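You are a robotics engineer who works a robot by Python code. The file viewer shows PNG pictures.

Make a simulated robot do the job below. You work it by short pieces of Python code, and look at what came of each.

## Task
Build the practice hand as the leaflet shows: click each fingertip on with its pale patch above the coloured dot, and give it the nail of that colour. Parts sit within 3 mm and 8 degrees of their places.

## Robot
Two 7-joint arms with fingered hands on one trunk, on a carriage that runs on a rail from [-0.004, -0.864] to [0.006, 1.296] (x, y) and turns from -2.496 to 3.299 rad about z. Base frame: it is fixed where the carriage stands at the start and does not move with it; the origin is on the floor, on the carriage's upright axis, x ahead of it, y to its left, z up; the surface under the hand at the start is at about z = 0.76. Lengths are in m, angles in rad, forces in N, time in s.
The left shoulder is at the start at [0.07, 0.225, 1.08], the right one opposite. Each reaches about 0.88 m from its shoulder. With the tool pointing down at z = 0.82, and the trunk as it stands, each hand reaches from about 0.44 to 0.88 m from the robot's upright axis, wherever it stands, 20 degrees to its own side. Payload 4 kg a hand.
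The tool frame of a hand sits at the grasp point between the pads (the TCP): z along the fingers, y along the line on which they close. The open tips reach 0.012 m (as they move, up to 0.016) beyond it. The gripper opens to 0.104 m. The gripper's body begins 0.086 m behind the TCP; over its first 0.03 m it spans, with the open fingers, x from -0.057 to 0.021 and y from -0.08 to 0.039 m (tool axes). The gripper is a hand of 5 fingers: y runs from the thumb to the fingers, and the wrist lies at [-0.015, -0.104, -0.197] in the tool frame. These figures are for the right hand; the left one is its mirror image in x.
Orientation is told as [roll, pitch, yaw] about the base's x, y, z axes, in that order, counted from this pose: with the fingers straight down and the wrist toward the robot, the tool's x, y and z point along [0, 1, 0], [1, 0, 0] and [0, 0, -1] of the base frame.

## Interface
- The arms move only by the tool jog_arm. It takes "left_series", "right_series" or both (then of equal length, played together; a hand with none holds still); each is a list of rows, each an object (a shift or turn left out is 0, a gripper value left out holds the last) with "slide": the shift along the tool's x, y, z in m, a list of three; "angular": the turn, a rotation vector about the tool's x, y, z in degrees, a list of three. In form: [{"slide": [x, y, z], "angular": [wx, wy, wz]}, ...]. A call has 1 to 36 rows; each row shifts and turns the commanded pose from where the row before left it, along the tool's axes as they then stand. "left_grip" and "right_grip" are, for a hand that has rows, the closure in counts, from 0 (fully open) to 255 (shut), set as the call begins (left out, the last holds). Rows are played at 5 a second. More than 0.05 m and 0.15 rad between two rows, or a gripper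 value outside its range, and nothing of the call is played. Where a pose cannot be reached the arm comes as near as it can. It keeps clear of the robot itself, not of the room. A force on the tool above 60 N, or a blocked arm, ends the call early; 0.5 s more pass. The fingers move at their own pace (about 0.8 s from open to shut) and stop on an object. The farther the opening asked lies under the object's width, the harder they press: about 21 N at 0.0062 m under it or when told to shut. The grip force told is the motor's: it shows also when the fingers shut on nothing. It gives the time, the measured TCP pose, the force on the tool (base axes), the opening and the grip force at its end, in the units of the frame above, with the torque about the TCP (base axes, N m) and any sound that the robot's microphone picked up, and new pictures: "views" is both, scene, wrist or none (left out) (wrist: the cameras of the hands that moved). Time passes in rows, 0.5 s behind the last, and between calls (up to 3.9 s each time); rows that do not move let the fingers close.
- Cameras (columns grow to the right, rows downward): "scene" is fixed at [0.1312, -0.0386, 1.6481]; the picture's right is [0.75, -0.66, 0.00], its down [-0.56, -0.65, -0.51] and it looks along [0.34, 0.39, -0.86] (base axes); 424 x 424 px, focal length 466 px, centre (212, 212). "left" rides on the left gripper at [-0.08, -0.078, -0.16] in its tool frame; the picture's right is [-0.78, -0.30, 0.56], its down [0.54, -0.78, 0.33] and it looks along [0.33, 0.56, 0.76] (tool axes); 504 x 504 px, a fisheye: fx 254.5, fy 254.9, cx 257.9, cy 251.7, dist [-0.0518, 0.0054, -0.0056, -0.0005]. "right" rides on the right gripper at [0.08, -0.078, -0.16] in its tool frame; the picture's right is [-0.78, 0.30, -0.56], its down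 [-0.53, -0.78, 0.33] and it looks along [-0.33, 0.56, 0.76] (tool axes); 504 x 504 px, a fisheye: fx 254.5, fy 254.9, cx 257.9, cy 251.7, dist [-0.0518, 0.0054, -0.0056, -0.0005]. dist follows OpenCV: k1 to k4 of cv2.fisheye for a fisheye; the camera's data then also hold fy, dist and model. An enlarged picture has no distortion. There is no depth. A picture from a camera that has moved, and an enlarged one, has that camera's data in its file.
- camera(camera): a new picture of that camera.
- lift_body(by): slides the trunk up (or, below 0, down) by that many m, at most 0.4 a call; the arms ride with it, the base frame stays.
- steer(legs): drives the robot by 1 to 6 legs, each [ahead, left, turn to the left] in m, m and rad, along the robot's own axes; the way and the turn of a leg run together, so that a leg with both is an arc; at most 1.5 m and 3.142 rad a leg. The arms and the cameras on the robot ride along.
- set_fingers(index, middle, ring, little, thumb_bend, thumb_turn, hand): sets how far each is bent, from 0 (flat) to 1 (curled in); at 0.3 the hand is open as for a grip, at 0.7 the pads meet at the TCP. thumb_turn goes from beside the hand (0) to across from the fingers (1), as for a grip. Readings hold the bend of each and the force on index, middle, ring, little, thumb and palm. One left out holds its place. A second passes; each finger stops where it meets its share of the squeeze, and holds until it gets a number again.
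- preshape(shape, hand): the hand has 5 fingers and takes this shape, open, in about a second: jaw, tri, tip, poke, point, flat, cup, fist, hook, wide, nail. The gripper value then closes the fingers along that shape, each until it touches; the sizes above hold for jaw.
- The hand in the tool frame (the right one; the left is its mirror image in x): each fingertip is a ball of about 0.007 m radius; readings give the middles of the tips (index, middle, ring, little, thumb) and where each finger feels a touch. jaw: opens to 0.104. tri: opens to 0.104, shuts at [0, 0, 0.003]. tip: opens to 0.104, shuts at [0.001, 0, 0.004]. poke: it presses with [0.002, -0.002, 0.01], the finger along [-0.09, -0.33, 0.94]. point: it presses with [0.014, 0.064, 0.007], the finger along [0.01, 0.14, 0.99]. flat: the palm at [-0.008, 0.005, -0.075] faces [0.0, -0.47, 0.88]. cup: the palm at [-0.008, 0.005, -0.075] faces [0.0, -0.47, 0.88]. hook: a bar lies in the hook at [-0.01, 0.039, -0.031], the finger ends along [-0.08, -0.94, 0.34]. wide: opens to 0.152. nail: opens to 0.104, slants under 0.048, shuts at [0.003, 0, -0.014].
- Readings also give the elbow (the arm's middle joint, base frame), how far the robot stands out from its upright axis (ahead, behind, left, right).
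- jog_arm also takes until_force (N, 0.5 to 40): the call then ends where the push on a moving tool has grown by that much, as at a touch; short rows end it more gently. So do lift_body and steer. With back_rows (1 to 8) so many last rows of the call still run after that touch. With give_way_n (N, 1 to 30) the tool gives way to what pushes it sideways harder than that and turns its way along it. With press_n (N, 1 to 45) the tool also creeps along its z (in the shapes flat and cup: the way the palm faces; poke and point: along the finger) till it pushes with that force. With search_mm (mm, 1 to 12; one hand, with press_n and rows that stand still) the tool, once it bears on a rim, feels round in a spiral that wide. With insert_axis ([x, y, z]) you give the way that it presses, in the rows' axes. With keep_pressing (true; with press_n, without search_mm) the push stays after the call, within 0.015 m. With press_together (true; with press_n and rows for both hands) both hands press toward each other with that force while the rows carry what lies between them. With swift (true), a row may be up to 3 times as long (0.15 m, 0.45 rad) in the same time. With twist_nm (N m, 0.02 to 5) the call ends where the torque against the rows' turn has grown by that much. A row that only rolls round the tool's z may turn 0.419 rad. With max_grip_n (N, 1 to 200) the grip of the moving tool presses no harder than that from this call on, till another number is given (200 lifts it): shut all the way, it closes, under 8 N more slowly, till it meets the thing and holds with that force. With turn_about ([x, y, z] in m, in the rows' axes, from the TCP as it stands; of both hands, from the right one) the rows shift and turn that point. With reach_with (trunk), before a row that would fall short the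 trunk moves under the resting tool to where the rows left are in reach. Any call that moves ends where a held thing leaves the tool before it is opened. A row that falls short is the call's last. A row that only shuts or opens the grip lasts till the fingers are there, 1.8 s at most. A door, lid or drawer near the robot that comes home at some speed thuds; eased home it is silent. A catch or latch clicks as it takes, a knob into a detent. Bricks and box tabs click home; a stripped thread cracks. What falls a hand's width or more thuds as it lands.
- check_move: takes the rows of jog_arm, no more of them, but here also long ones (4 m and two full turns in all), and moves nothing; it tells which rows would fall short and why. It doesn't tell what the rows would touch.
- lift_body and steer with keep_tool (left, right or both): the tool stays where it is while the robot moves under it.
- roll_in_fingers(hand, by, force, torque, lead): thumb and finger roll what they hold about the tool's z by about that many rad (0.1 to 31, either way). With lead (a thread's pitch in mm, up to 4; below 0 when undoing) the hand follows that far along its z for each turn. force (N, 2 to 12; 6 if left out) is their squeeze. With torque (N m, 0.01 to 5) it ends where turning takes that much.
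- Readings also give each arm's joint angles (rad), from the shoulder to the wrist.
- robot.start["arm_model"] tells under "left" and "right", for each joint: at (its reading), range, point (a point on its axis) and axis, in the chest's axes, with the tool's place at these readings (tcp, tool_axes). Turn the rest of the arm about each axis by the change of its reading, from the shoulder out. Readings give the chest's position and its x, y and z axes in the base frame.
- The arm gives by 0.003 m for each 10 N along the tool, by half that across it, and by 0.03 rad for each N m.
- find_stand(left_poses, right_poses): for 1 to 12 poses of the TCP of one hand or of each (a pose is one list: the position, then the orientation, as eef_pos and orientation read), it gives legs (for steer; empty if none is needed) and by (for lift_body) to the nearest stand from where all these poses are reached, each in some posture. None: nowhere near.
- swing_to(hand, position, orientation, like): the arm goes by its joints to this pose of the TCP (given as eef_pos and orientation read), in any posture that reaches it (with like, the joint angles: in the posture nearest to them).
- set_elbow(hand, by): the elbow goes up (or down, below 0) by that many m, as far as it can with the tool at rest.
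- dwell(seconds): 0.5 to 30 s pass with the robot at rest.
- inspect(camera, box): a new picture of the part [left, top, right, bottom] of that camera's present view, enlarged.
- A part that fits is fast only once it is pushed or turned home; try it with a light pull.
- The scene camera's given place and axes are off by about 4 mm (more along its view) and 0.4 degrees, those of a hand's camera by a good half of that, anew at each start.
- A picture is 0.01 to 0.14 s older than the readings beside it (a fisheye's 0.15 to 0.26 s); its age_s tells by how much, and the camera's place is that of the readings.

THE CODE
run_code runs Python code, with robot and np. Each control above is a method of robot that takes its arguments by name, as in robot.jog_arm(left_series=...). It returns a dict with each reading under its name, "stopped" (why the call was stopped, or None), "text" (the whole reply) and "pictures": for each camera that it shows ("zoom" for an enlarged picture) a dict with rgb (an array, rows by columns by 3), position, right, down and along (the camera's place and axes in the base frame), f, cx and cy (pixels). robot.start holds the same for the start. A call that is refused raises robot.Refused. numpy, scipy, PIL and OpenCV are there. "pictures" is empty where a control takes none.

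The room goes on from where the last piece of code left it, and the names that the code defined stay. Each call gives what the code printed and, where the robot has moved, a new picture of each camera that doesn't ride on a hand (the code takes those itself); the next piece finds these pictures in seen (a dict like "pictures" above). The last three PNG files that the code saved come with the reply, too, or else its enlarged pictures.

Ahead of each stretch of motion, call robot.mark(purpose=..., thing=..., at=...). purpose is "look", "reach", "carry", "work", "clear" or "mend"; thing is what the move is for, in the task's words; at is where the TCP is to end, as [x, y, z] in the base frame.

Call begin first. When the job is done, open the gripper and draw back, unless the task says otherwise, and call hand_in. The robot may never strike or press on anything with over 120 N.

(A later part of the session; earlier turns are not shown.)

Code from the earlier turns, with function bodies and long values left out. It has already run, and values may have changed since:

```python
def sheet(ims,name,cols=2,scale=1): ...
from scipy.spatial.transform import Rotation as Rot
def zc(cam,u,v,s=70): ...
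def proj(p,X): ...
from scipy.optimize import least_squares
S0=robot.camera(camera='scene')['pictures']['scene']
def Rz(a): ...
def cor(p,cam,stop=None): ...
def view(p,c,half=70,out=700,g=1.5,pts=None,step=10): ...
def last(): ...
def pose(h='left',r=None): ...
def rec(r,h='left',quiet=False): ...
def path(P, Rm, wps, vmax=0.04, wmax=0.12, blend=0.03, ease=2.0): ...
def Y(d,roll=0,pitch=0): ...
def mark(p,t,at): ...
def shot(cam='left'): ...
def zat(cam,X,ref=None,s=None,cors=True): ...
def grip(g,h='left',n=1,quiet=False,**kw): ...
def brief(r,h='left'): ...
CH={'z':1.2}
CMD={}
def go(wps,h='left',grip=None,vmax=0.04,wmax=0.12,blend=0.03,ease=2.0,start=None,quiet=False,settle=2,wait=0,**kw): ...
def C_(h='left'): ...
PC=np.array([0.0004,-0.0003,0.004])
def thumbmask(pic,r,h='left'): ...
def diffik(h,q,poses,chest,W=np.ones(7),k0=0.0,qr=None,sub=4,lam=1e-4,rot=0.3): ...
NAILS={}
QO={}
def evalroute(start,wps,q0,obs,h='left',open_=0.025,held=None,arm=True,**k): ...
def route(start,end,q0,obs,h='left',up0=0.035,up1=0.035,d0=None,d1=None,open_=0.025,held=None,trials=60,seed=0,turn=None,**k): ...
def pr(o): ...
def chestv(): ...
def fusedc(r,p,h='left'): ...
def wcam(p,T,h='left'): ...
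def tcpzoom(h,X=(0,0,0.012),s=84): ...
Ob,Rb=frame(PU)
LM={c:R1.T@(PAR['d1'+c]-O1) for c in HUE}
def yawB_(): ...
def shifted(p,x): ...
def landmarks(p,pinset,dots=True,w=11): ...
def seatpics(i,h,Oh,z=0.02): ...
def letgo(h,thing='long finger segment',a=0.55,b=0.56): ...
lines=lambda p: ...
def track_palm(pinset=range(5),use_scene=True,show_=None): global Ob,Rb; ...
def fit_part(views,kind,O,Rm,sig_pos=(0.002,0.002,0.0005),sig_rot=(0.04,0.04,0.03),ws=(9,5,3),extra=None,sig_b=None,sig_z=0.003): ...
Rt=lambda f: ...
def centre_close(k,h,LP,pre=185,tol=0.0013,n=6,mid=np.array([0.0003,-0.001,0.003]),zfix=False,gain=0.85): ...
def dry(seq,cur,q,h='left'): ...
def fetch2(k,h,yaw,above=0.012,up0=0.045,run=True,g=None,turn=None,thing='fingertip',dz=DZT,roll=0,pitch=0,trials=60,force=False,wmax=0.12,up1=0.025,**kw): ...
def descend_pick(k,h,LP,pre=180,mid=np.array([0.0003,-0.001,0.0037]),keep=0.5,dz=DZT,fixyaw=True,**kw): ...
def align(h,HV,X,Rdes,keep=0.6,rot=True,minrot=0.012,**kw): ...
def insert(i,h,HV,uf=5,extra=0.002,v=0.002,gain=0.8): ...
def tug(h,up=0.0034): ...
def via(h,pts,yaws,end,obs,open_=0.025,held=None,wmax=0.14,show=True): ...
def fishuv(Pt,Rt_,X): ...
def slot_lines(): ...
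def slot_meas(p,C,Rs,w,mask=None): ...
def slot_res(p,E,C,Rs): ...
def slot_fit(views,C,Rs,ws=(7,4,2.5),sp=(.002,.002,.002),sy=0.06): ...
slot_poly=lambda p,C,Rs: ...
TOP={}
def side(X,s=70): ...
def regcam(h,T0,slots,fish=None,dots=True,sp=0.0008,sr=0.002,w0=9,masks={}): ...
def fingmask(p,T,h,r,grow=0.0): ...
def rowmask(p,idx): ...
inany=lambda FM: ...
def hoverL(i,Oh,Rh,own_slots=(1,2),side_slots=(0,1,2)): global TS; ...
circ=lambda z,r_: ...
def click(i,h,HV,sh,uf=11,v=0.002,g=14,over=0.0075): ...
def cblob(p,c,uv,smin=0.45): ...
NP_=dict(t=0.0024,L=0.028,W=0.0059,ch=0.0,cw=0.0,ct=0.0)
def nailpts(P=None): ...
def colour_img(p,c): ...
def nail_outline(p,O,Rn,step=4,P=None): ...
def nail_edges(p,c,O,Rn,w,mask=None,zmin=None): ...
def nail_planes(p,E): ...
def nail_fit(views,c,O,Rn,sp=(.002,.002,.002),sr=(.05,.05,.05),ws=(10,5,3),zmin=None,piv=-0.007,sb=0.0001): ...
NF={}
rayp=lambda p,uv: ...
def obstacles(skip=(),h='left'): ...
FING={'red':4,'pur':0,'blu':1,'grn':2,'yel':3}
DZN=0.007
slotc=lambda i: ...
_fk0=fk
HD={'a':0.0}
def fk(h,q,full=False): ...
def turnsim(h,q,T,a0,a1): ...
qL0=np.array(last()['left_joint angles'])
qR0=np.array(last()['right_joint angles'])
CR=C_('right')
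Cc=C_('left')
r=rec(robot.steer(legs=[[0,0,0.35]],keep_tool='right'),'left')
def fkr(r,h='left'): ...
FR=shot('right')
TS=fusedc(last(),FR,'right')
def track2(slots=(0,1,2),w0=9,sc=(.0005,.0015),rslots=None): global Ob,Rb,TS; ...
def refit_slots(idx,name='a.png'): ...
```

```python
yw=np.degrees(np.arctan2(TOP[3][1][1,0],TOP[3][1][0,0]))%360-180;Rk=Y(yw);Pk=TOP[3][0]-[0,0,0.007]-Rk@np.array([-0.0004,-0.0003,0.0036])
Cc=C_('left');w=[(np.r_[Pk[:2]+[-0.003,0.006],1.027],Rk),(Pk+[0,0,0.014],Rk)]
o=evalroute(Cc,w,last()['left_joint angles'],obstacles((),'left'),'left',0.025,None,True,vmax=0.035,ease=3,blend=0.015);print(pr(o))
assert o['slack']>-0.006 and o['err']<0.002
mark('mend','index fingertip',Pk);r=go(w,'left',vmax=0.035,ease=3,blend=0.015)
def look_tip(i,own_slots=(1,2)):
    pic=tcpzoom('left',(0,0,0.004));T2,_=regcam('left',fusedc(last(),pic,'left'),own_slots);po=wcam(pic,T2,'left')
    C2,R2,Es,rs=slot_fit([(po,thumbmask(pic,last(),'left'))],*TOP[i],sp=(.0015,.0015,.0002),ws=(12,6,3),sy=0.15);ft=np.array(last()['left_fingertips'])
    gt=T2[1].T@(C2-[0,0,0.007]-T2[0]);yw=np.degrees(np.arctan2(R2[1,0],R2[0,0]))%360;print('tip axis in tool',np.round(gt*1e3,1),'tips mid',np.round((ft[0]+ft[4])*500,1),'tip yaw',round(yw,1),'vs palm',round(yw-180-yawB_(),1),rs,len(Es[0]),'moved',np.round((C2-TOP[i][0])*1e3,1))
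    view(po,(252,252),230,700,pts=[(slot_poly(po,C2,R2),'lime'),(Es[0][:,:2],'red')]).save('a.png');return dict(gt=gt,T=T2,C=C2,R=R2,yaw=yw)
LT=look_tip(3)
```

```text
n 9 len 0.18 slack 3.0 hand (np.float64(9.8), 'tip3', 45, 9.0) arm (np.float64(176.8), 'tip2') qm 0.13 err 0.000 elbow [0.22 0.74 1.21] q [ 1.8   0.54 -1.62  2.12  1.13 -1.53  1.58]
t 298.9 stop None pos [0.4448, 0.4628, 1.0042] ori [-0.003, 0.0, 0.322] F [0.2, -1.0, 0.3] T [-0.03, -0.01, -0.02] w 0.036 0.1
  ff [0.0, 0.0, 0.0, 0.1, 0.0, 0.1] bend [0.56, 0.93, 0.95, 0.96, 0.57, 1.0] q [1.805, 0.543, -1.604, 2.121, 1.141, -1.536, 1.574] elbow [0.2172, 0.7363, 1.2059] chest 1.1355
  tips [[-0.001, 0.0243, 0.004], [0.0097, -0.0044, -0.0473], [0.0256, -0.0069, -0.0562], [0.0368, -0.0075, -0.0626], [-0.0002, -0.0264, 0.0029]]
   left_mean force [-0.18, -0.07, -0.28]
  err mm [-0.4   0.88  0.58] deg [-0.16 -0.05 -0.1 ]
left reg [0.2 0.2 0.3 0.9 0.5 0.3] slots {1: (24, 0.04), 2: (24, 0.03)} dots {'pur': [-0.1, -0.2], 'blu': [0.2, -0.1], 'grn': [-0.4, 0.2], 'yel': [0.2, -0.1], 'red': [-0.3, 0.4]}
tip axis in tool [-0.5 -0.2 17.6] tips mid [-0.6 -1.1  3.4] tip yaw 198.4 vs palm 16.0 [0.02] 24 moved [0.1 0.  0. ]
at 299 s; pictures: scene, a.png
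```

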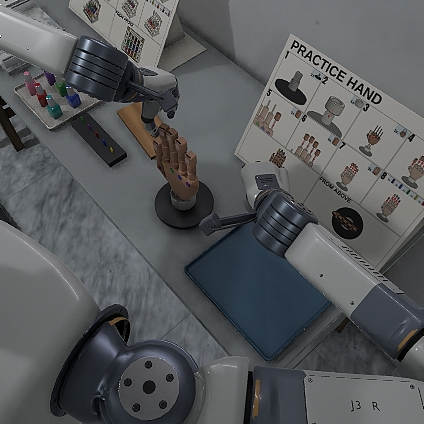

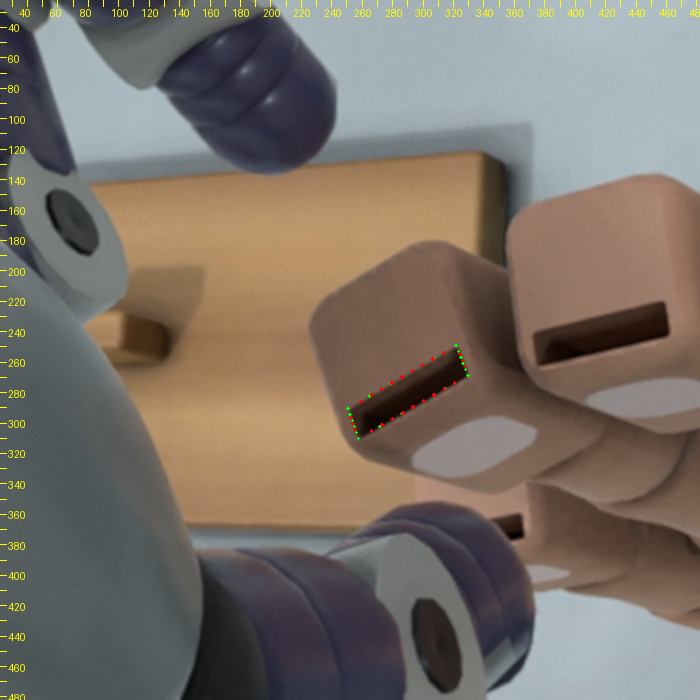

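```python
Cc=C_('left');r=go([(Cc[0]+[0.0002,0.0002,-0.014],Cc[1])],'left',grip=182,vmax=0.006,ease=0.01,blend=0,settle=1,quiet=True)
LT=look_tip(3)
assert np.linalg.norm(LT['gt'][:2]-[-0.0004,-0.0003])<0.0022
r=grip(255,'left',max_grip_n=5)
LT=look_tip(3)
```

```text
left reg [-0.1 -0.2  0.3  0.1  0.4  1.5] slots {1: (24, 0.05), 2: (24, 0.04)} dots {'pur': [-0.0, -0.1], 'blu': [0.2, -0.0], 'grn': [-0.1, 0.1], 'yel': [0.0, -0.1], 'red': [-0.2, 0.4]}
tip axis in tool [-1.3 -0.7  3.4] tips mid [ 0.3 -0.7  3.8] tip yaw 198.4 vs palm 16.1 [0.02] 24 moved [ 0.1 -0.2  0. ]
t 301.3 stop None pos [0.4451, 0.4638, 0.9902] ori [-0.003, 0.0, 0.322] F [-0.2, -0.2, 0.0] T [0.02, -0.04, 0.03] w 0.0083 5.6
  ff [6.1, 0.0, 0.0, 0.1, 6.2, 0.0] bend [0.63, 0.96, 0.98, 0.98, 0.67, 1.0] q [1.778, 0.545, -1.621, 2.126, 1.105, -1.525, 1.587] elbow [0.2152, 0.7382, 1.1972] chest 1.1355
  tips [[-0.0004, 0.0141, 0.0052], [0.0085, -0.0031, -0.0509], [0.024, -0.0066, -0.0592], [0.0365, -0.0085, -0.0651], [0.0008, -0.0131, 0.0028]]
   left_mean force [0.04, -0.14, 0.0]
   left_touch [[-0.0012, 0.0102, 0.005], None, None, None, [0.0007, -0.007, 0.0039]]
left reg [-0.7 -0.6 -0.7  1.1 -1.9  7. ] slots {1: (24, 0.06), 2: (24, 0.08)} dots {'pur': [-0.1, -0.5], 'blu': [0.1, -0.2], 'grn': [-0.3, -0.0], 'yel': [0.1, -0.1], 'red': [-0.4, 0.4]}
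tip axis in tool [-1.3  0.2  2.9] tips mid [0.2 0.5 4. ] tip yaw 198.2 vs palm 15.8 [0.02] 24 moved [ 0.2 -0.1  0. ]
at 301 s; pictures: scene, a.png
```

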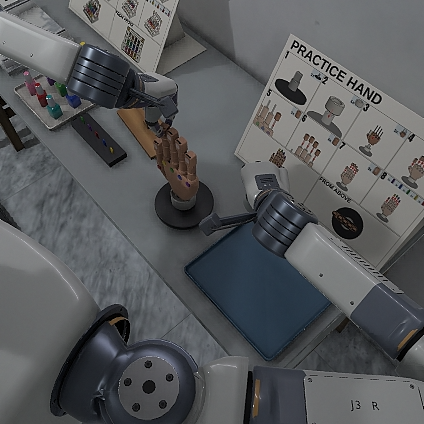

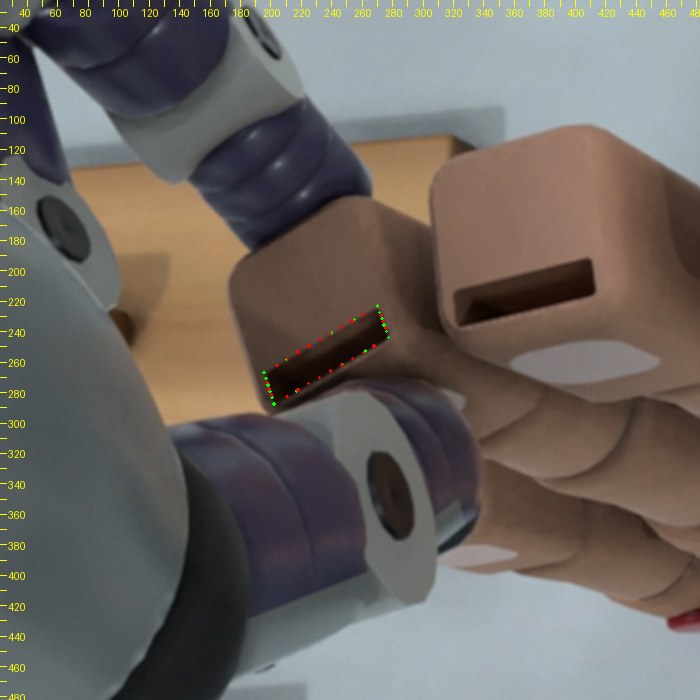

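```python
def turn_tip(i,LT,deg):
    Cc=C_('left');ax=Cc[0]+Cc[1]@LT['gt'];D=Rz(np.radians(deg))
    mark('mend','index fingertip',Cc[0]);r=go([(ax+D@(Cc[0]-ax),D@Cc[1])],'left',vmax=0.004,wmax=0.06,blend=0,ease=0.01,settle=2)
    TOP[i]=(TOP[i][0],D@TOP[i][1]);return look_tip(i)
LT=turn_tip(3,LT,-16)
```

```text
t 302.8 stop None pos [0.4455, 0.4639, 0.9901] ori [0.006, -0.002, 0.048] F [0.4, -0.3, 0.2] T [-0.01, -0.02, 0.01] w 0.0084 4.6
  ff [6.7, 0.0, 0.1, 0.0, 6.6, 0.0] bend [0.63, 1.0, 1.0, 1.0, 0.67, 1.0] q [1.763, 0.628, -1.616, 2.142, 1.117, -1.34, 1.297] elbow [0.199, 0.7565, 1.1915] chest 1.1392
  tips [[-0.0004, 0.0141, 0.0052], [0.0084, -0.0014, -0.0569], [0.0252, -0.005, -0.0635], [0.0357, -0.0069, -0.0679], [0.0004, -0.0134, 0.0032]]
   left_mean force [-0.04, -0.14, 0.17]
   left_touch [[-0.0017, 0.0092, 0.0038], None, None, None, [0.0001, -0.0077, 0.0042]]
  err mm [-0.23  1.66  0.48] deg [ 0.35 -0.1   0.2 ]
left reg [-0.5 -0.8 -0.6 -0.  -0.  26.4] slots {1: (24, 0.06), 2: (24, 0.06)} dots {'pur': [-0.2, -0.3], 'blu': [0.0, -0.1], 'grn': [-0.1, -0.0], 'yel': [0.1, 0.1], 'red': [0.0, 0.7]}
tip axis in tool [-1.2  0.2  3.6] tips mid [0.  0.3 4.2] tip yaw 185.2 vs palm 2.8 [0.1] 21 moved [ 0.3 -0.1  0. ]
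at 303 s; pictures: scene, a.png
```

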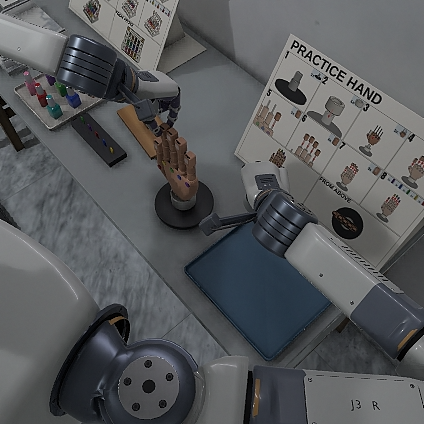

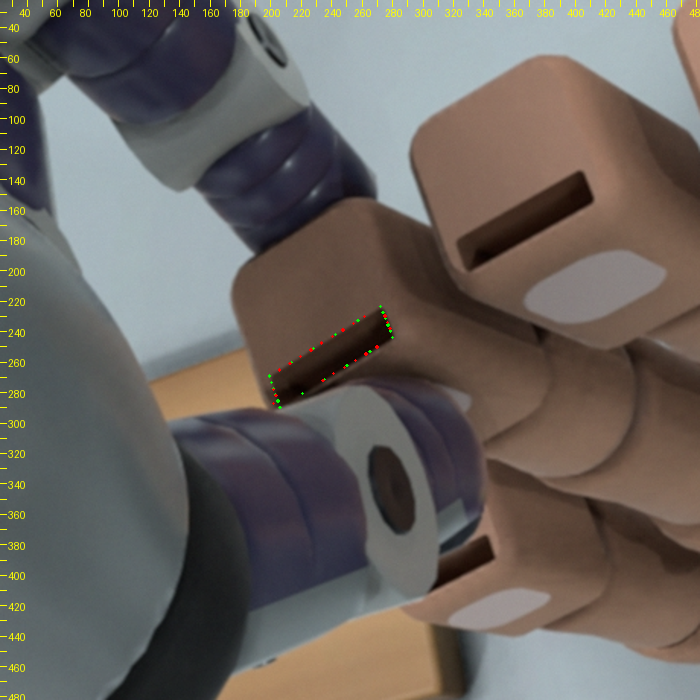

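```python
TOP[3]=(LT['C'],LT['R']);LT=turn_tip(3,LT,-2.8);TOP[3]=(LT['C'],LT['R'])
mark('clear','index fingertip',pose('left')[0]+[0,0,0.03]);r=grip(185,'left')
LT=look_tip(3)
```

```text
t 303.7 stop None pos [0.4454, 0.4639, 0.9899] ori [0.005, 0.0, -0.002] F [0.7, 0.2, 1.1] T [0.02, 0.02, 0.04] w 0.0084 5.0
  ff [6.9, 0.0, 0.1, 0.1, 6.6, 0.0] bend [0.63, 1.0, 1.0, 1.0, 0.67, 1.0] q [1.758, 0.644, -1.611, 2.14, 1.126, -1.307, 1.237] elbow [0.1934, 0.7591, 1.19] chest 1.1393
  tips [[-0.0004, 0.0141, 0.0052], [0.0084, -0.0014, -0.0569], [0.0252, -0.005, -0.0635], [0.0357, -0.0069, -0.0679], [0.0004, -0.0134, 0.0032]]
   left_mean force [0.21, 0.25, 1.55]
   left_touch [[-0.0009, 0.0092, 0.0045], None, None, None, [0.0, -0.0075, 0.0042]]
  err mm [-0.39  1.65  0.28] deg [ 0.29 -0.    0.14]
left reg [-0.3 -0.5 -0.5 -0.5 -0.5 23.9] slots {1: (24, 0.06), 2: (24, 0.07)} dots {'pur': [-0.2, -0.4], 'blu': [-0.0, -0.1], 'grn': [-0.0, -0.1], 'yel': [0.0, 0.0], 'red': [0.1, 0.5]}
tip axis in tool [-1.2  0.1  3.2] tips mid [0.  0.3 4.2] tip yaw 181.8 vs palm -0.6 [0.09] 24 moved [ 0.1 -0.3  0. ]
t 305.1 stop None pos [0.4456, 0.4638, 0.9897] ori [0.005, 0.0, -0.002] F [-0.7, -0.1, 1.0] T [-0.01, 0.01, 0.0] w 0.0302 0.1
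  ff [0.0, 0.0, 0.0, 0.1, 0.0, 0.0] bend [0.58, 0.93, 0.96, 0.98, 0.59, 1.0] q [1.758, 0.644, -1.611, 2.14, 1.126, -1.307, 1.237] elbow [0.1917, 0.761, 1.193] chest 1.1392
  tips [[-0.0002, 0.0215, 0.0039], [0.0082, -0.0038, -0.048], [0.0249, -0.0063, -0.0573], [0.0376, -0.0073, -0.064], [0.0, -0.0215, 0.0031]]
   left_mean force [0.26, -0.02, 0.49]
left reg [-0.4 -0.4 -0.4 -0.3 -0.1 24.2] slots {1: (24, 0.06), 2: (24, 0.07)} dots {'pur': [-0.2, -0.4], 'blu': [0.0, -0.1], 'grn': [-0.1, -0.0], 'yel': [0.1, 0.1], 'red': [0.1, 0.5]}
tip axis in tool [-1.2  0.2  3.2] tips mid [-0.1  0.   3.5] tip yaw 181.3 vs palm -1.0 [0.03] 24 moved [ 0. -0.  0.]
at 305 s; pictures: scene, a.png
```

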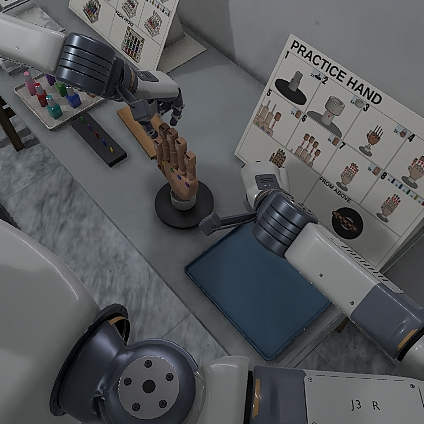

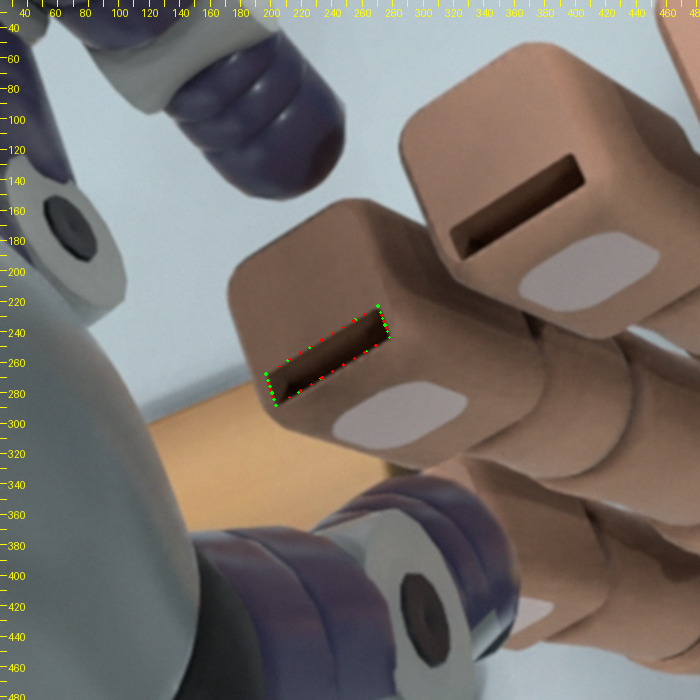

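```python
TOP[3]=(LT['C'],LT['R']);PN_=np.array([-0.0002,0.0,0.004])
def fetch_nail(c,up0=0.025,above=0.012,run=True,g=None,thing=None,**kw):
    Rk=Y(-1.0);Pg=NAILS[c]-[0,0,DZN]-Rk@PN_;Cc=C_('left');P0=Cc[0];e=(Pg+[0,0,above],Rk)
    w,o=route(Cc,e,last()['left_joint angles'],obstacles((c,),'left'),'left',up0=up0,up1=0.025,open_=0.02,trials=60,vmax=0.04,ease=3);print(pr(o),np.round([x[0] for x in w],3).tolist())
    if run:
        assert o['slack']>-0.004 and o['arm'][0]>25 and o['err']<0.002
        mark('reach',NAME[c],Pg);return go(w,'left',grip=g,vmax=0.04,ease=3,**kw)
    return w
NAME={'red':'red nail','pur':'purple nail','blu':'blue nail','grn':'green nail','yel':'yellow nail'}
def look_nail(c,name='a.png'):
    pic=tcpzoom('left',(0,0,0.01));T=fusedc(last(),pic,'left');po=wcam(pic,T,'left');ft=np.array(last()['left_fingertips'])
    F=nail_fit([(po,inany(fingmask(po,T,'left',last())[1:]),0.00015)],c,NAILS[c],NF[c]['R'],sp=(.002,.002,.0004),sr=(.005,.01,.02),ws=(16,8,3),zmin=0.778)
    gt=T[1].T@(F['O']-[0,0,DZN]-T[0]);print(c,'vs map',np.round((F['O']-NAILS[c])*1e3,1),'grasp pt in tool',np.round(gt*1e3,1),'tips mid',np.round((ft[0]+ft[4])*500,1),F['rms'],len(F['Es'][0]))
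    im=view(po,(252,252),200,700,pts=[(nail_outline(po,F['O'],F['R'])[:,:2],'lime'),(F['Es'][0][:,:2],'magenta')]);im.save(name);return dict(gt=gt,T=T,F=F,im=im)
r=fetch_nail('red')
LN=look_nail('red')
track2(slots=(0,1,2,4));refit_slots(range(5),'b.png')
```

```text
n 13 len 0.35 slack 2.1 hand (np.float64(3.0), 'tip3', 46, 1.5) arm (np.float64(165.4), 'tip3') qm 0.34 err 0.000 elbow [0.02 0.83 1.12] q [ 1.43  1.19 -1.83  1.91  0.99 -0.65  0.64] [[0.446, 0.462, 1.015], [0.427, 0.585, 0.922], [0.409, 0.709, 0.83], [0.409, 0.709, 0.805]]
t 308.2 stop None pos [0.4088, 0.7075, 0.8043] ori [0.001, -0.002, -0.012] F [0.3, 0.7, 1.0] T [0.02, 0.02, 0.0] w 0.0298 0.1
  ff [0.0, 0.0, 0.1, 0.0, 0.0, 0.0] bend [0.58, 0.93, 0.95, 0.96, 0.59, 1.0] q [1.388, 1.194, -1.78, 1.913, 0.976, -0.672, 0.646] elbow [0.0216, 0.8311, 1.1093] chest 1.1392
  tips [[-0.0002, 0.0215, 0.0039], [0.0082, -0.0038, -0.048], [0.0257, -0.0067, -0.0556], [0.0362, -0.0084, -0.0618], [0.0, -0.0215, 0.0031]]
   left_mean force [0.18, -0.24, -0.34]
  err mm [ 0.12 -1.21 -0.36] deg [ 0.06 -0.12  0.31]
red vs map [-1.4 -0.6 -0. ] grasp pt in tool [ 0.  -1.9 15.4] tips mid [-0.1  0.   3.5] [0.09] 41
palm [-0.14  0.35] [ 0.02  0.01 -1.74] cam [ 0.1  0.1  0.4  0.1 -0.1 -0.2] res [0.05, 0.05, 0.04, 0.03] [0.03, 0.04, 0.06, 0.08] [0.05, 0.09, 0.08, 0.04, 0.12] [0.14, 0.05, 0.08, 0.16, 0.05] slots moved {0: [-1.2, 0.3, -0.0], 1: [-0.5, 0.3, -0.0], 2: [0.3, 0.3, 0.0], 4: [1.8, 0.4, 0.0], 3: [1.0, 0.3, 0.0]}
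 yaw 0.62 tilt [ 0.07 -0.04]
0 [-0.01  0.03 -0.02] yaw 180.5 [0.04, 0.03] [24, 24] on palm [  0.2 -35.8 162.1]
1 [-0.    0.02  0.01] yaw 178.0 [0.04, 0.02] [24, 24] on palm [ -0.  -12.  181.2]
2 [-0.   -0.07  0.01] yaw 181.2 [0.03, 0.03] [24, 24] on palm [ -0.1  11.9 186.2]
3 [-0.27  0.1  -0.13] yaw 180.2 [0.05, 0.06] [24, 19] on palm [  0.2  35.6 180.5]
4 [-0.   -0.01  0.02] yaw 181.5 [0.03, 0.03] [24, 24] on palm [  0.3  64.  114. ]
at 308 s; pictures: scene, a.png, b.png
```

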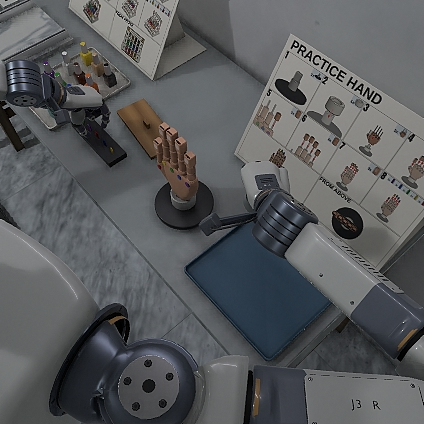

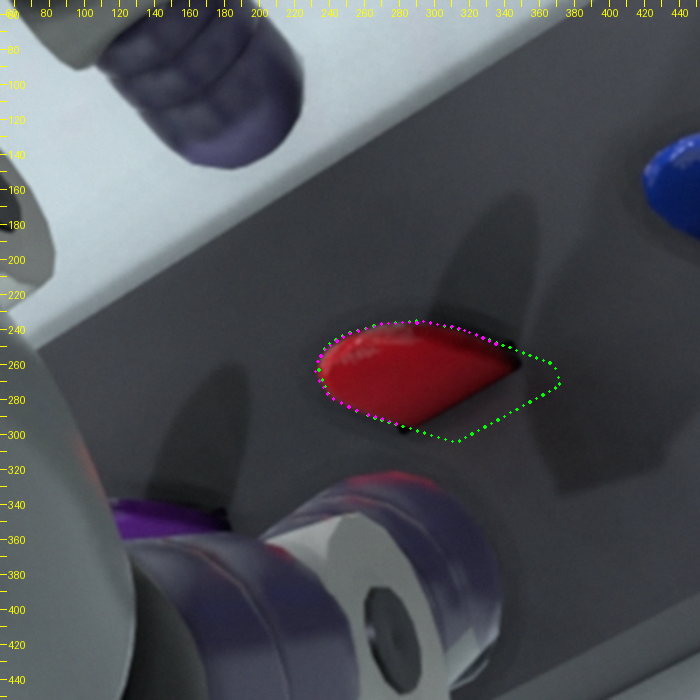

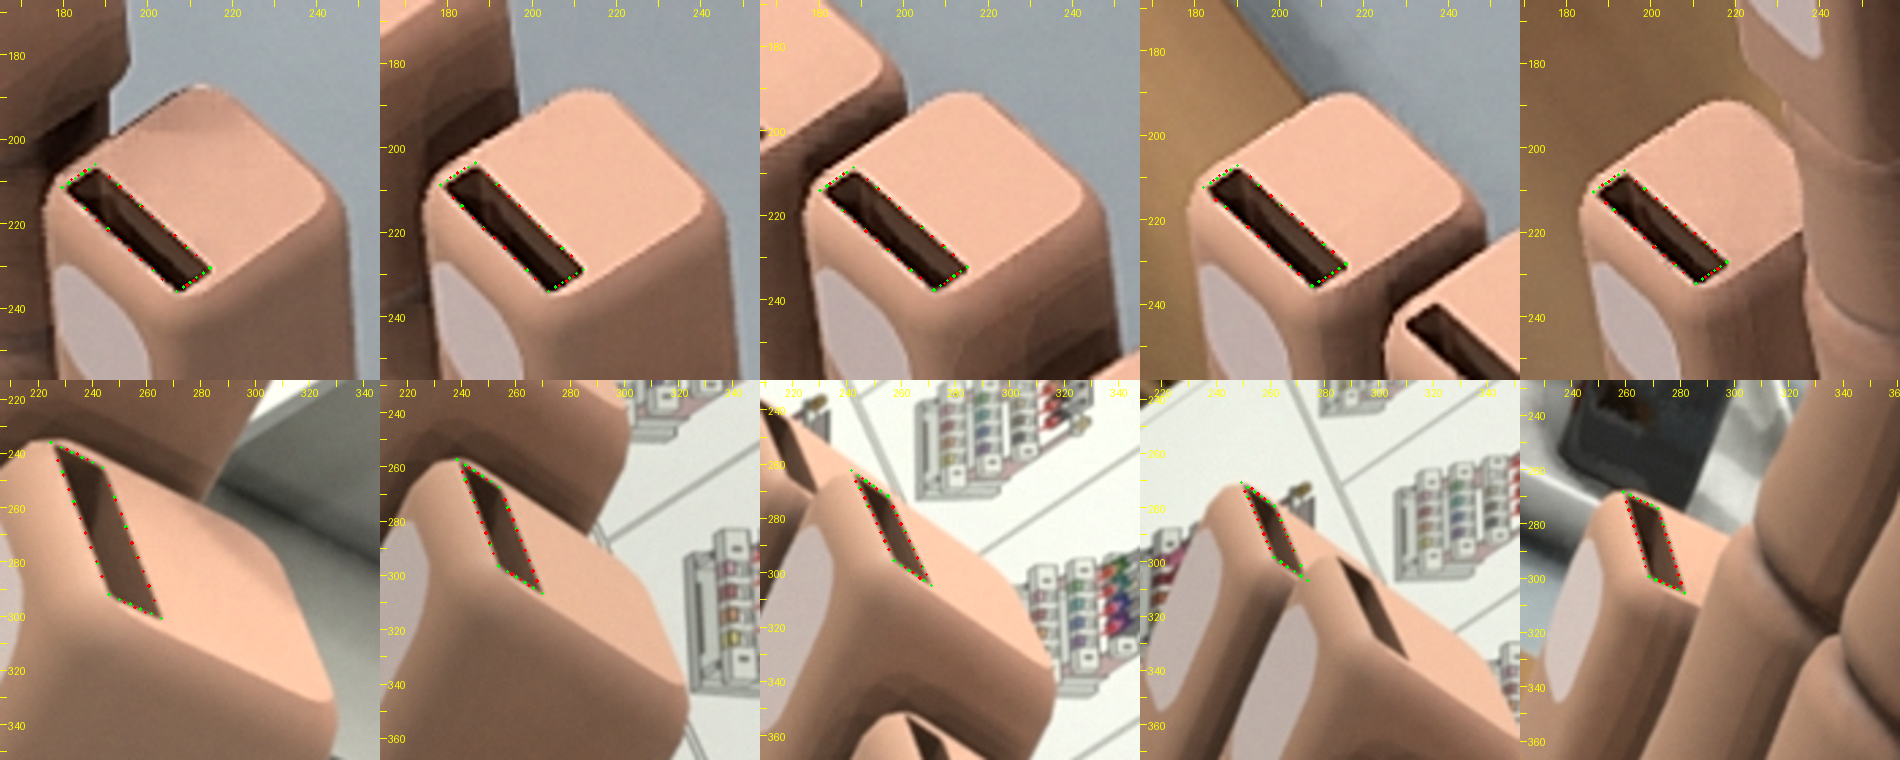

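```python
def descend_nail(c,LN,keep=0.6,g=212):
    Cc=C_('left');T=LN['T'];e=LN['gt']-PN_;er=pose('left')[0]-Cc[0]
    go([(Cc[0]+T[1]@e+(1-keep)*er,Cc[1])],'left',grip=g,vmax=0.005,ease=0.01,blend=0,settle=2)
    LN=look_nail(c);ps=side(NAILS[c]-[0,0,0.005],50);sheet([LN['im'],view(ps,proj(ps,NAILS[c]-[0,0,0.005]),110,700)],'a.png',2,1);return LN
LN=descend_nail('red',LN)
```

```text
t 309.7 stop None pos [0.406, 0.7089, 0.7926] ori [0.001, 0.0, -0.012] F [0.4, -0.8, 0.1] T [0.02, 0.02, -0.02] w 0.0175 0.2
  ff [0.0, 0.0, 0.0, 0.0, 0.0, 0.1] bend [0.63, 0.93, 0.95, 0.96, 0.63, 1.0] q [1.424, 1.189, -1.847, 1.908, 0.956, -0.641, 0.674] elbow [0.0237, 0.8285, 1.1104] chest 1.1347
  tips [[-0.0007, 0.015, 0.0043], [0.0089, -0.0038, -0.047], [0.0257, -0.0067, -0.0556], [0.0362, -0.0084, -0.0618], [0.0002, -0.0174, 0.0025]]
   left_mean force [-0.16, -0.23, -0.15]
  err mm [-0.84  0.39 -0.56] deg [ 0.06 -0.    0.31]
red vs map [-1.3  0.7 -0. ] grasp pt in tool [0.3 0.9 3.8] tips mid [-0.2 -1.2  3.4] [0.08] 43
at 310 s; pictures: scene, a.png
```

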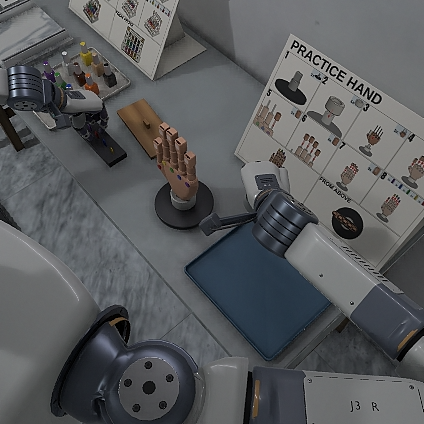

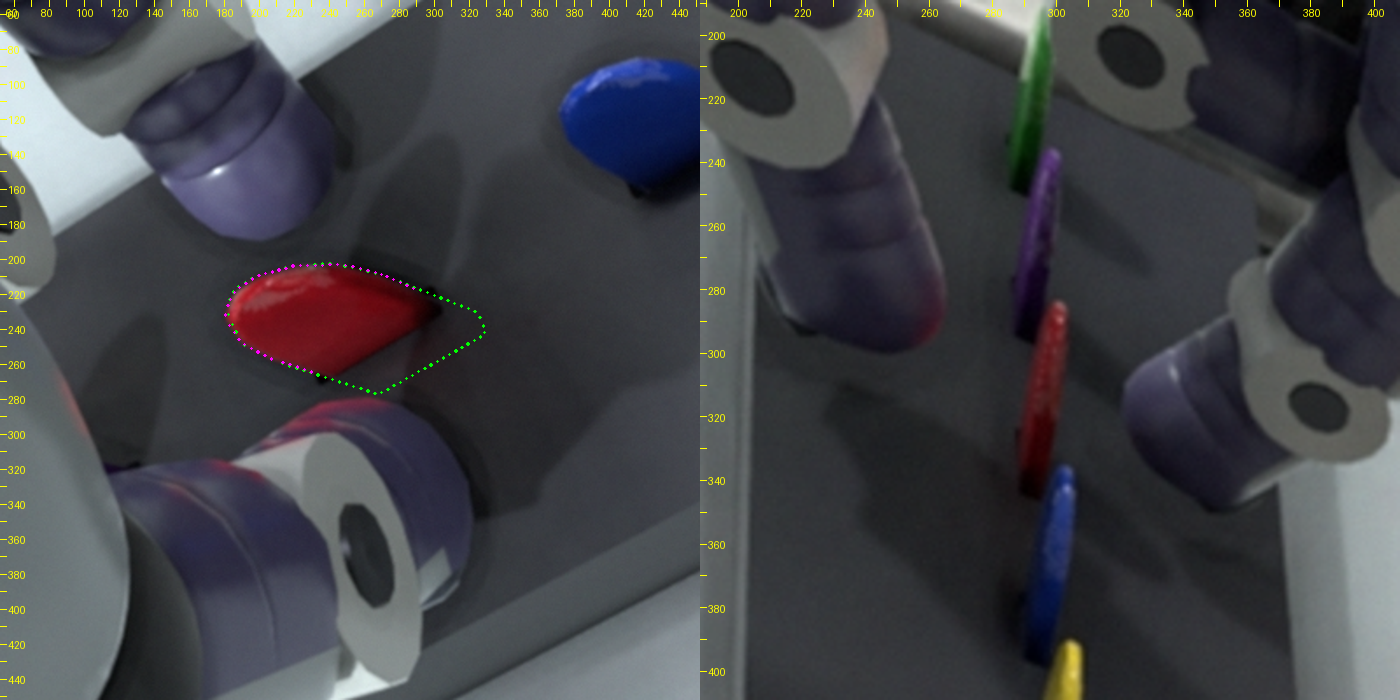

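```python
r=grip(255,'left',max_grip_n=8)
def held_pics(c,X,name='a.png'):
    pic=tcpzoom('left',(0,0,0.008));ps=side(X,50);sheet([view(pic,(252,252),170,700),view(ps,proj(ps,X),110,700)],name,2,1)
held_pics('red',NAILS['red']-[0,0,0.005])
```

```text
t 311.1 stop None pos [0.4061, 0.7091, 0.7925] ori [0.001, 0.0, -0.012] F [-0.2, 0.0, 1.1] T [0.0, -0.01, 0.02] w 0.0 7.9
  ff [6.3, 0.0, 0.0, 0.0, 6.4, 0.0] bend [0.7, 0.94, 0.97, 0.98, 0.71, 1.0] q [1.424, 1.189, -1.847, 1.908, 0.956, -0.642, 0.675] elbow [0.0237, 0.8285, 1.1104] chest 1.1347
  tips [[-0.0024, 0.0047, 0.0038], [0.0094, -0.0039, -0.0492], [0.0252, -0.0072, -0.0591], [0.0356, -0.008, -0.0636], [0.0003, -0.0072, 0.0035]]
   left_mean force [0.03, 0.15, 0.17]
   left_touch [[-0.0015, 0.0013, 0.0036], None, None, None, [-0.0015, -0.001, 0.0029]]
at 311 s; pictures: scene, a.png
```

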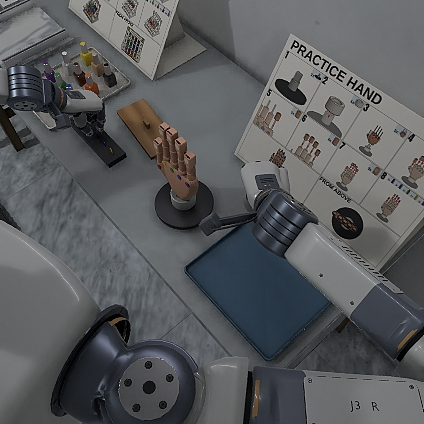

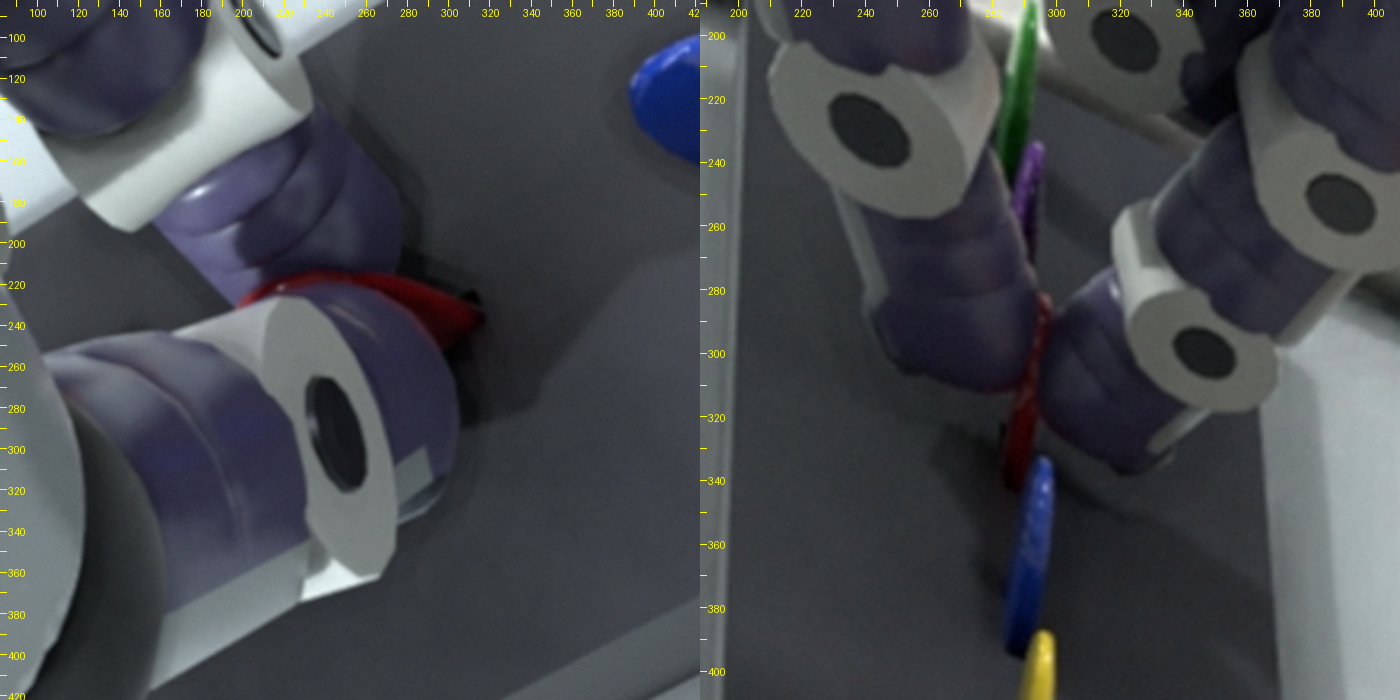

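```python
Cc=C_('left');mark('carry','red nail',slotc(4)+[0,0,0.016])
r=go([(Cc[0]+[0,0,0.026],Cc[1])],'left',vmax=0.007,ease=0.01,blend=0,settle=1)
X=NAILS['red']+[0,0,0.026-0.015]
pic=tcpzoom('left',(0,0,0.012));ps=side(X,50);psn=cor(zat('scene',X,ref=S0,s=60),'scene')
sheet([view(pic,(252,252),170,640),view(ps,proj(ps,X),100,640),view(psn,proj(psn,X),80,640)],'a.png',3,1)
```

```text
t 312.6 stop None pos [0.4069, 0.7092, 0.8206] ori [0.001, -0.002, -0.012] F [0.3, 0.1, 0.3] T [-0.01, 0.0, -0.04] w 0.0 7.9
  ff [7.1, 0.0, 0.0, 0.1, 7.1, 0.0] bend [0.7, 1.0, 1.0, 1.0, 0.7, 1.0] q [1.471, 1.211, -1.822, 1.943, 1.025, -0.696, 0.63] elbow [0.0147, 0.8309, 1.1166] chest 1.1347
  tips [[-0.0018, 0.0058, 0.0037], [0.0093, -0.0028, -0.0586], [0.0245, -0.0042, -0.066], [0.0377, -0.0064, -0.0701], [0.0008, -0.0063, 0.0027]]
   left_touch [[-0.0009, 0.0012, 0.0045], None, None, None, [-0.0009, -0.0009, 0.003]]
  err mm [0.06 0.69 1.44] deg [ 0.06 -0.12  0.31]
at 313 s; pictures: scene, a.png
```

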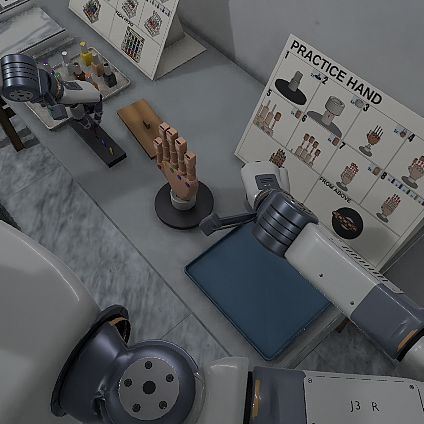

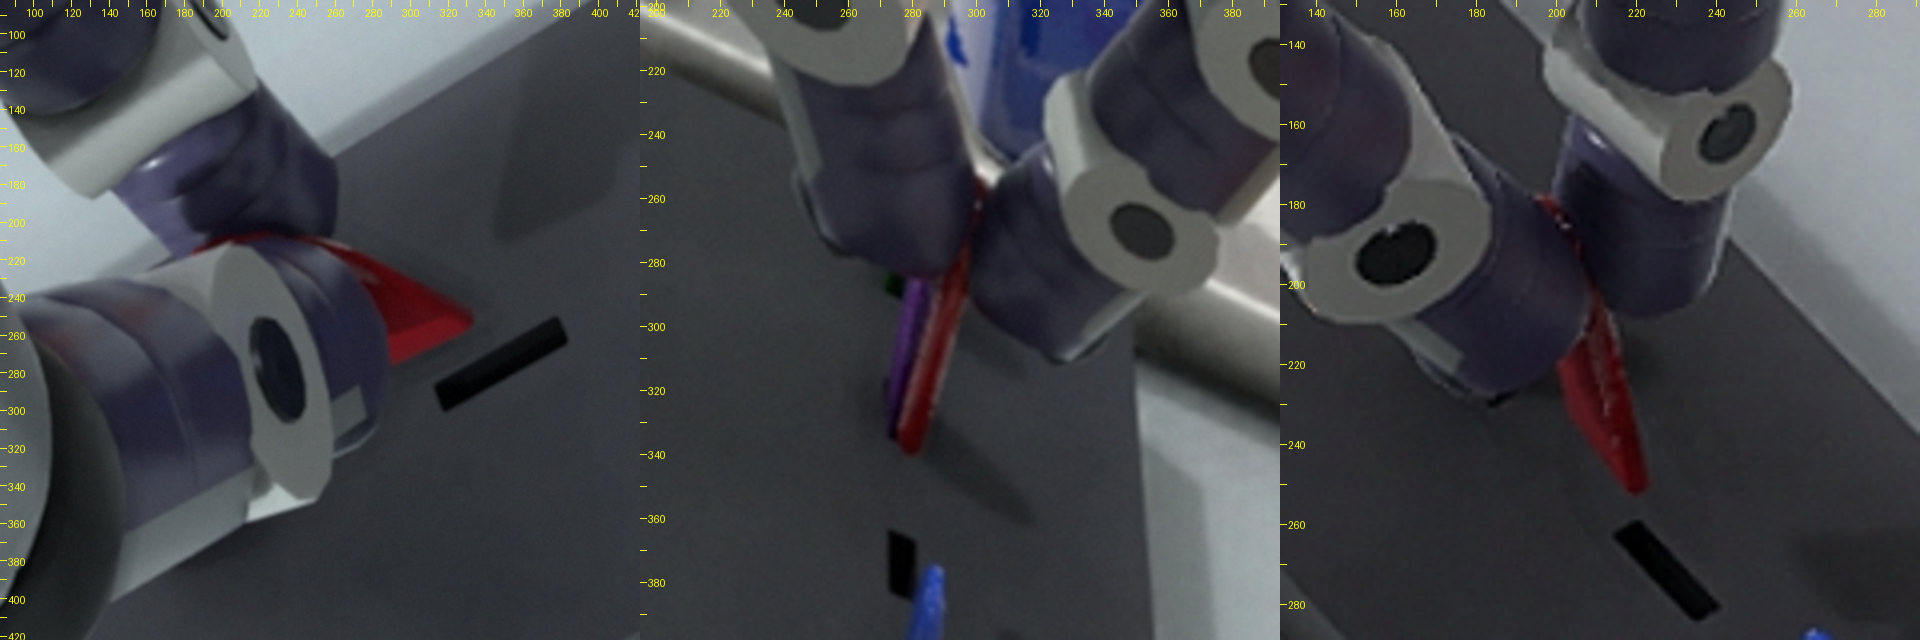

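```python
def held_views(c,X,scene=True,T=None,sz=(60,45,60)):
    pic=tcpzoom('left',(0,0,0.014),sz[0]);T=T or fusedc(last(),pic,'left');po=wcam(pic,T,'left');ps=side(X,sz[1]);V=[po,ps]+([cor(zat('scene',X,ref=S0,s=sz[2]),'scene')] if scene else [])
    return T,V
def show_nail(V,F,name='a.png',half=(190,150,90),extra=None,out=640):
    sheet([view(p_,proj(p_,F['O']-F['R'][:,2]*0.018),half[j]*p_['f']/[2100,2800,3300][j]*([0.16,0.5,1.1][j]/np.linalg.norm(F['O']-p_['position'])),out,pts=[(nail_outline(p_,F['O'],F['R'])[:,:2],'lime'),(F['Es'][j][:,:2],'magenta')]+(extra(p_) if extra else [])) for j,p_ in enumerate(V)],name,len(V),1)
T,V=held_views('red',X)
O0=T[0]+T[1]@np.array([0.0003,0.0,0.0038-DZN]);print(O0,[round(p_['f']) for p_ in V])
for L_ in(0.026,0.027,0.028,0.029,0.030):
    NP_['L']=L_;F=nail_fit([(p_,inany(fingmask(p_,T,'left',last(),-0.0008)[1:]),sg) for p_,sg in zip(V,(.0002,.0003,.0003))],'red',O0,Rot.from_rotvec([0,0.07,0]).as_matrix(),sp=(.0015,.0015,.001),sr=(.06,.1,.15),ws=(14,8,4))
    print(L_,np.round((F['O']-O0)*1e3,1),np.round(np.degrees(Rot.from_matrix(F['R']).as_rotvec()),1),F['rms'],[len(E) for E in F['Es']],np.round(F['sd']*1e3,1))
NP_['L']=0.028;F=nail_fit([(p_,inany(fingmask(p_,T,'left',last(),-0.0008)[1:]),sg) for p_,sg in zip(V,(.0002,.0003,.0003))],'red',O0,Rot.from_rotvec([0,0.07,0]).as_matrix(),sp=(.0015,.0015,.001),sr=(.06,.1,.15),ws=(14,8,4))
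show_nail(V,F,half=(150,110,60))
```

```text
[0.4068 0.7085 0.823 ] [1880, 1212, 3293]
0.026 [ 1.6  0.9 -3.7] [-1.5  5.7 -9.4] [0.11, 0.4, 0.29] [59, 33, 20] [ 0.2  0.3  0.3 22.6 12.7 24.3]
0.027 [ 1.5  1.  -3.2] [-1.8  5.3 -8.3] [0.09, 0.3, 0.43] [61, 35, 22] [ 0.1  0.2  0.3 15.   8.4 15.5]
0.028 [ 1.2  0.8 -2.6] [-1.1  4.3 -8. ] [0.09, 0.29, 0.41] [62, 35, 22] [ 0.2  0.3  0.3 16.3  8.7 17.5]
0.029 [ 1.   0.7 -1.9] [-0.6  3.4 -7.7] [0.08, 0.27, 0.36] [63, 36, 23] [ 0.2  0.3  0.3 14.7  7.1 15.4]
0.03 [ 0.7  0.6 -1.2] [-0.   2.5 -7.4] [0.08, 0.35, 0.31] [63, 35, 23] [ 0.2  0.3  0.3 14.3  7.  16. ]
Traceback (most recent call last):
  File "code187", line 12, in <module>
    show_nail(V,F,half=(150,110,60))
    ~~~~~~~~~^^^^^^^^^^^^^^^^^^^^^^^
  File "code187", line 5, in show_nail
    sheet([view(p_,proj(p_,F['O']-F['R'][:,2]*0.018),half[j]*p_['f']/[2100,2800,3300][j]*([0.16,0.5,1.1][j]/np.linalg.norm(F['O']-p_['position'])),out,pts=[(nail_outline(p_,F['O'],F['R'])[:,:2],'lime'),(F['Es'][j][:,:2],'magenta')]+(extra(p_) if extra else [])) for j,p_ in enumerate(V)],name,len(V),1)
           ~~~~^^^^^^^^^^^^^^^^^^^^^^^^^^^^^^^^^^^^^^^^^^^^^^^^^^^^^^^^^^^^^^^^^^^^^^^^^^^^^^^^^^^^^^^^^^^^^^^^^^^^^^^^^^^^^^^^^^^^^^^^^^^^^^^^^^^^^^^^^^^^^^^^^^^^^^^^^^^^^^^^^^^^^^^^^^^^^^^^^^^^^^^^^^^^^^^^^^^^^^^^^^^^^^^^^^^^^^^^^^^^^^^^^^^^^^^^^^^^^^^^^^^^^^
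  File "code12", line 8, in view
    for k in range((x0//step+1)*step,x0+2*half,step):
             ~~~~~^^^^^^^^^^^^^^^^^^^^^^^^^^^^^^^^^^
TypeError: 'numpy.float64' object cannot be interpreted as an integer
at 313 s; pictures: 1118_zoom.png, 1119_zoom.png, 1120_zoom.png
```

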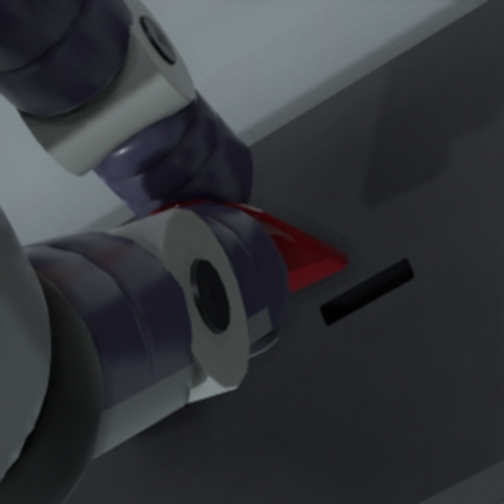

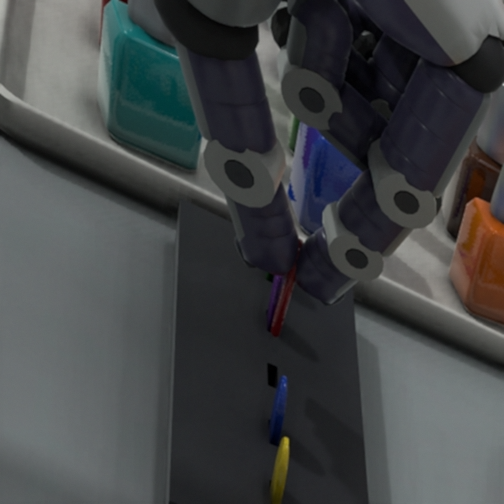

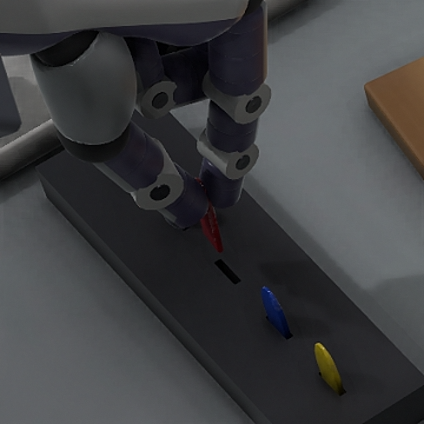

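```python
def show_nail(V,F,name='a.png',half=0.018,extra=None,out=640,at=0.02):
    sheet([view(p_,proj(p_,F['O']-F['R'][:,2]*at),int(half*p_['f']/np.linalg.norm(F['O']-p_['position'])),out,pts=[(nail_outline(p_,F['O'],F['R'])[:,:2],'lime'),(F['Es'][j][:,:2],'cyan')]+(extra(p_) if extra else [])) for j,p_ in enumerate(V)],name,len(V),1)
VM=[(p_,inany(fingmask(p_,T,'left',last(),-0.0008)[1:]),sg) for p_,sg in zip(V,(.0002,.0003,.0003))]
for L_,ch,cw,ct in[(0.031,0,0,0),(0.032,0,0,0),(0.031,0.003,0.001,0.0006),(0.032,0.003,0.001,0.0006),(0.033,0.003,0.001,0.0006)]:
    NP_.update(L=L_,ch=ch,cw=cw,ct=ct);F=nail_fit(VM,'red',O0,Rot.from_rotvec([0,0.05,-0.12]).as_matrix(),sp=(.0015,.0015,.001),sr=(.06,.1,.15),ws=(14,8,4))
    print(L_,ch,np.round((F['O']-O0)*1e3,1),np.round(np.degrees(Rot.from_matrix(F['R']).as_rotvec()),1),F['rms'],[len(E) for E in F['Es']])
NP_.update(L=0.031,ch=0,cw=0,ct=0);F=nail_fit(VM,'red',O0,Rot.from_rotvec([0,0.05,-0.12]).as_matrix(),sp=(.0015,.0015,.001),sr=(.06,.1,.15),ws=(14,8,4))
show_nail(V,F,half=0.014)
```

```text
0.031 0 [ 0.4  0.  -0.7] [ 1.4  1.8 -7.5] [0.09, 0.37, 0.32] [62, 36, 23]
0.032 0 [ 0.  -0.2  0. ] [ 2.1  0.9 -6.8] [0.08, 0.5, 0.3] [62, 33, 23]
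0.031 0.003 [ 0.9  0.6 -1.7] [-0.5  3.3 -7.8] [0.09, 0.33, 0.17] [63, 39, 22]
0.032 0.003 [ 0.7  0.5 -1. ] [-0.1  2.5 -7.5] [0.09, 0.3, 0.19] [63, 33, 22]
0.033 0.003 [ 0.3  0.2 -0.4] [ 0.7  1.7 -7.4] [0.1, 0.38, 0.23] [62, 35, 22]
at 313 s; pictures: a.png
```

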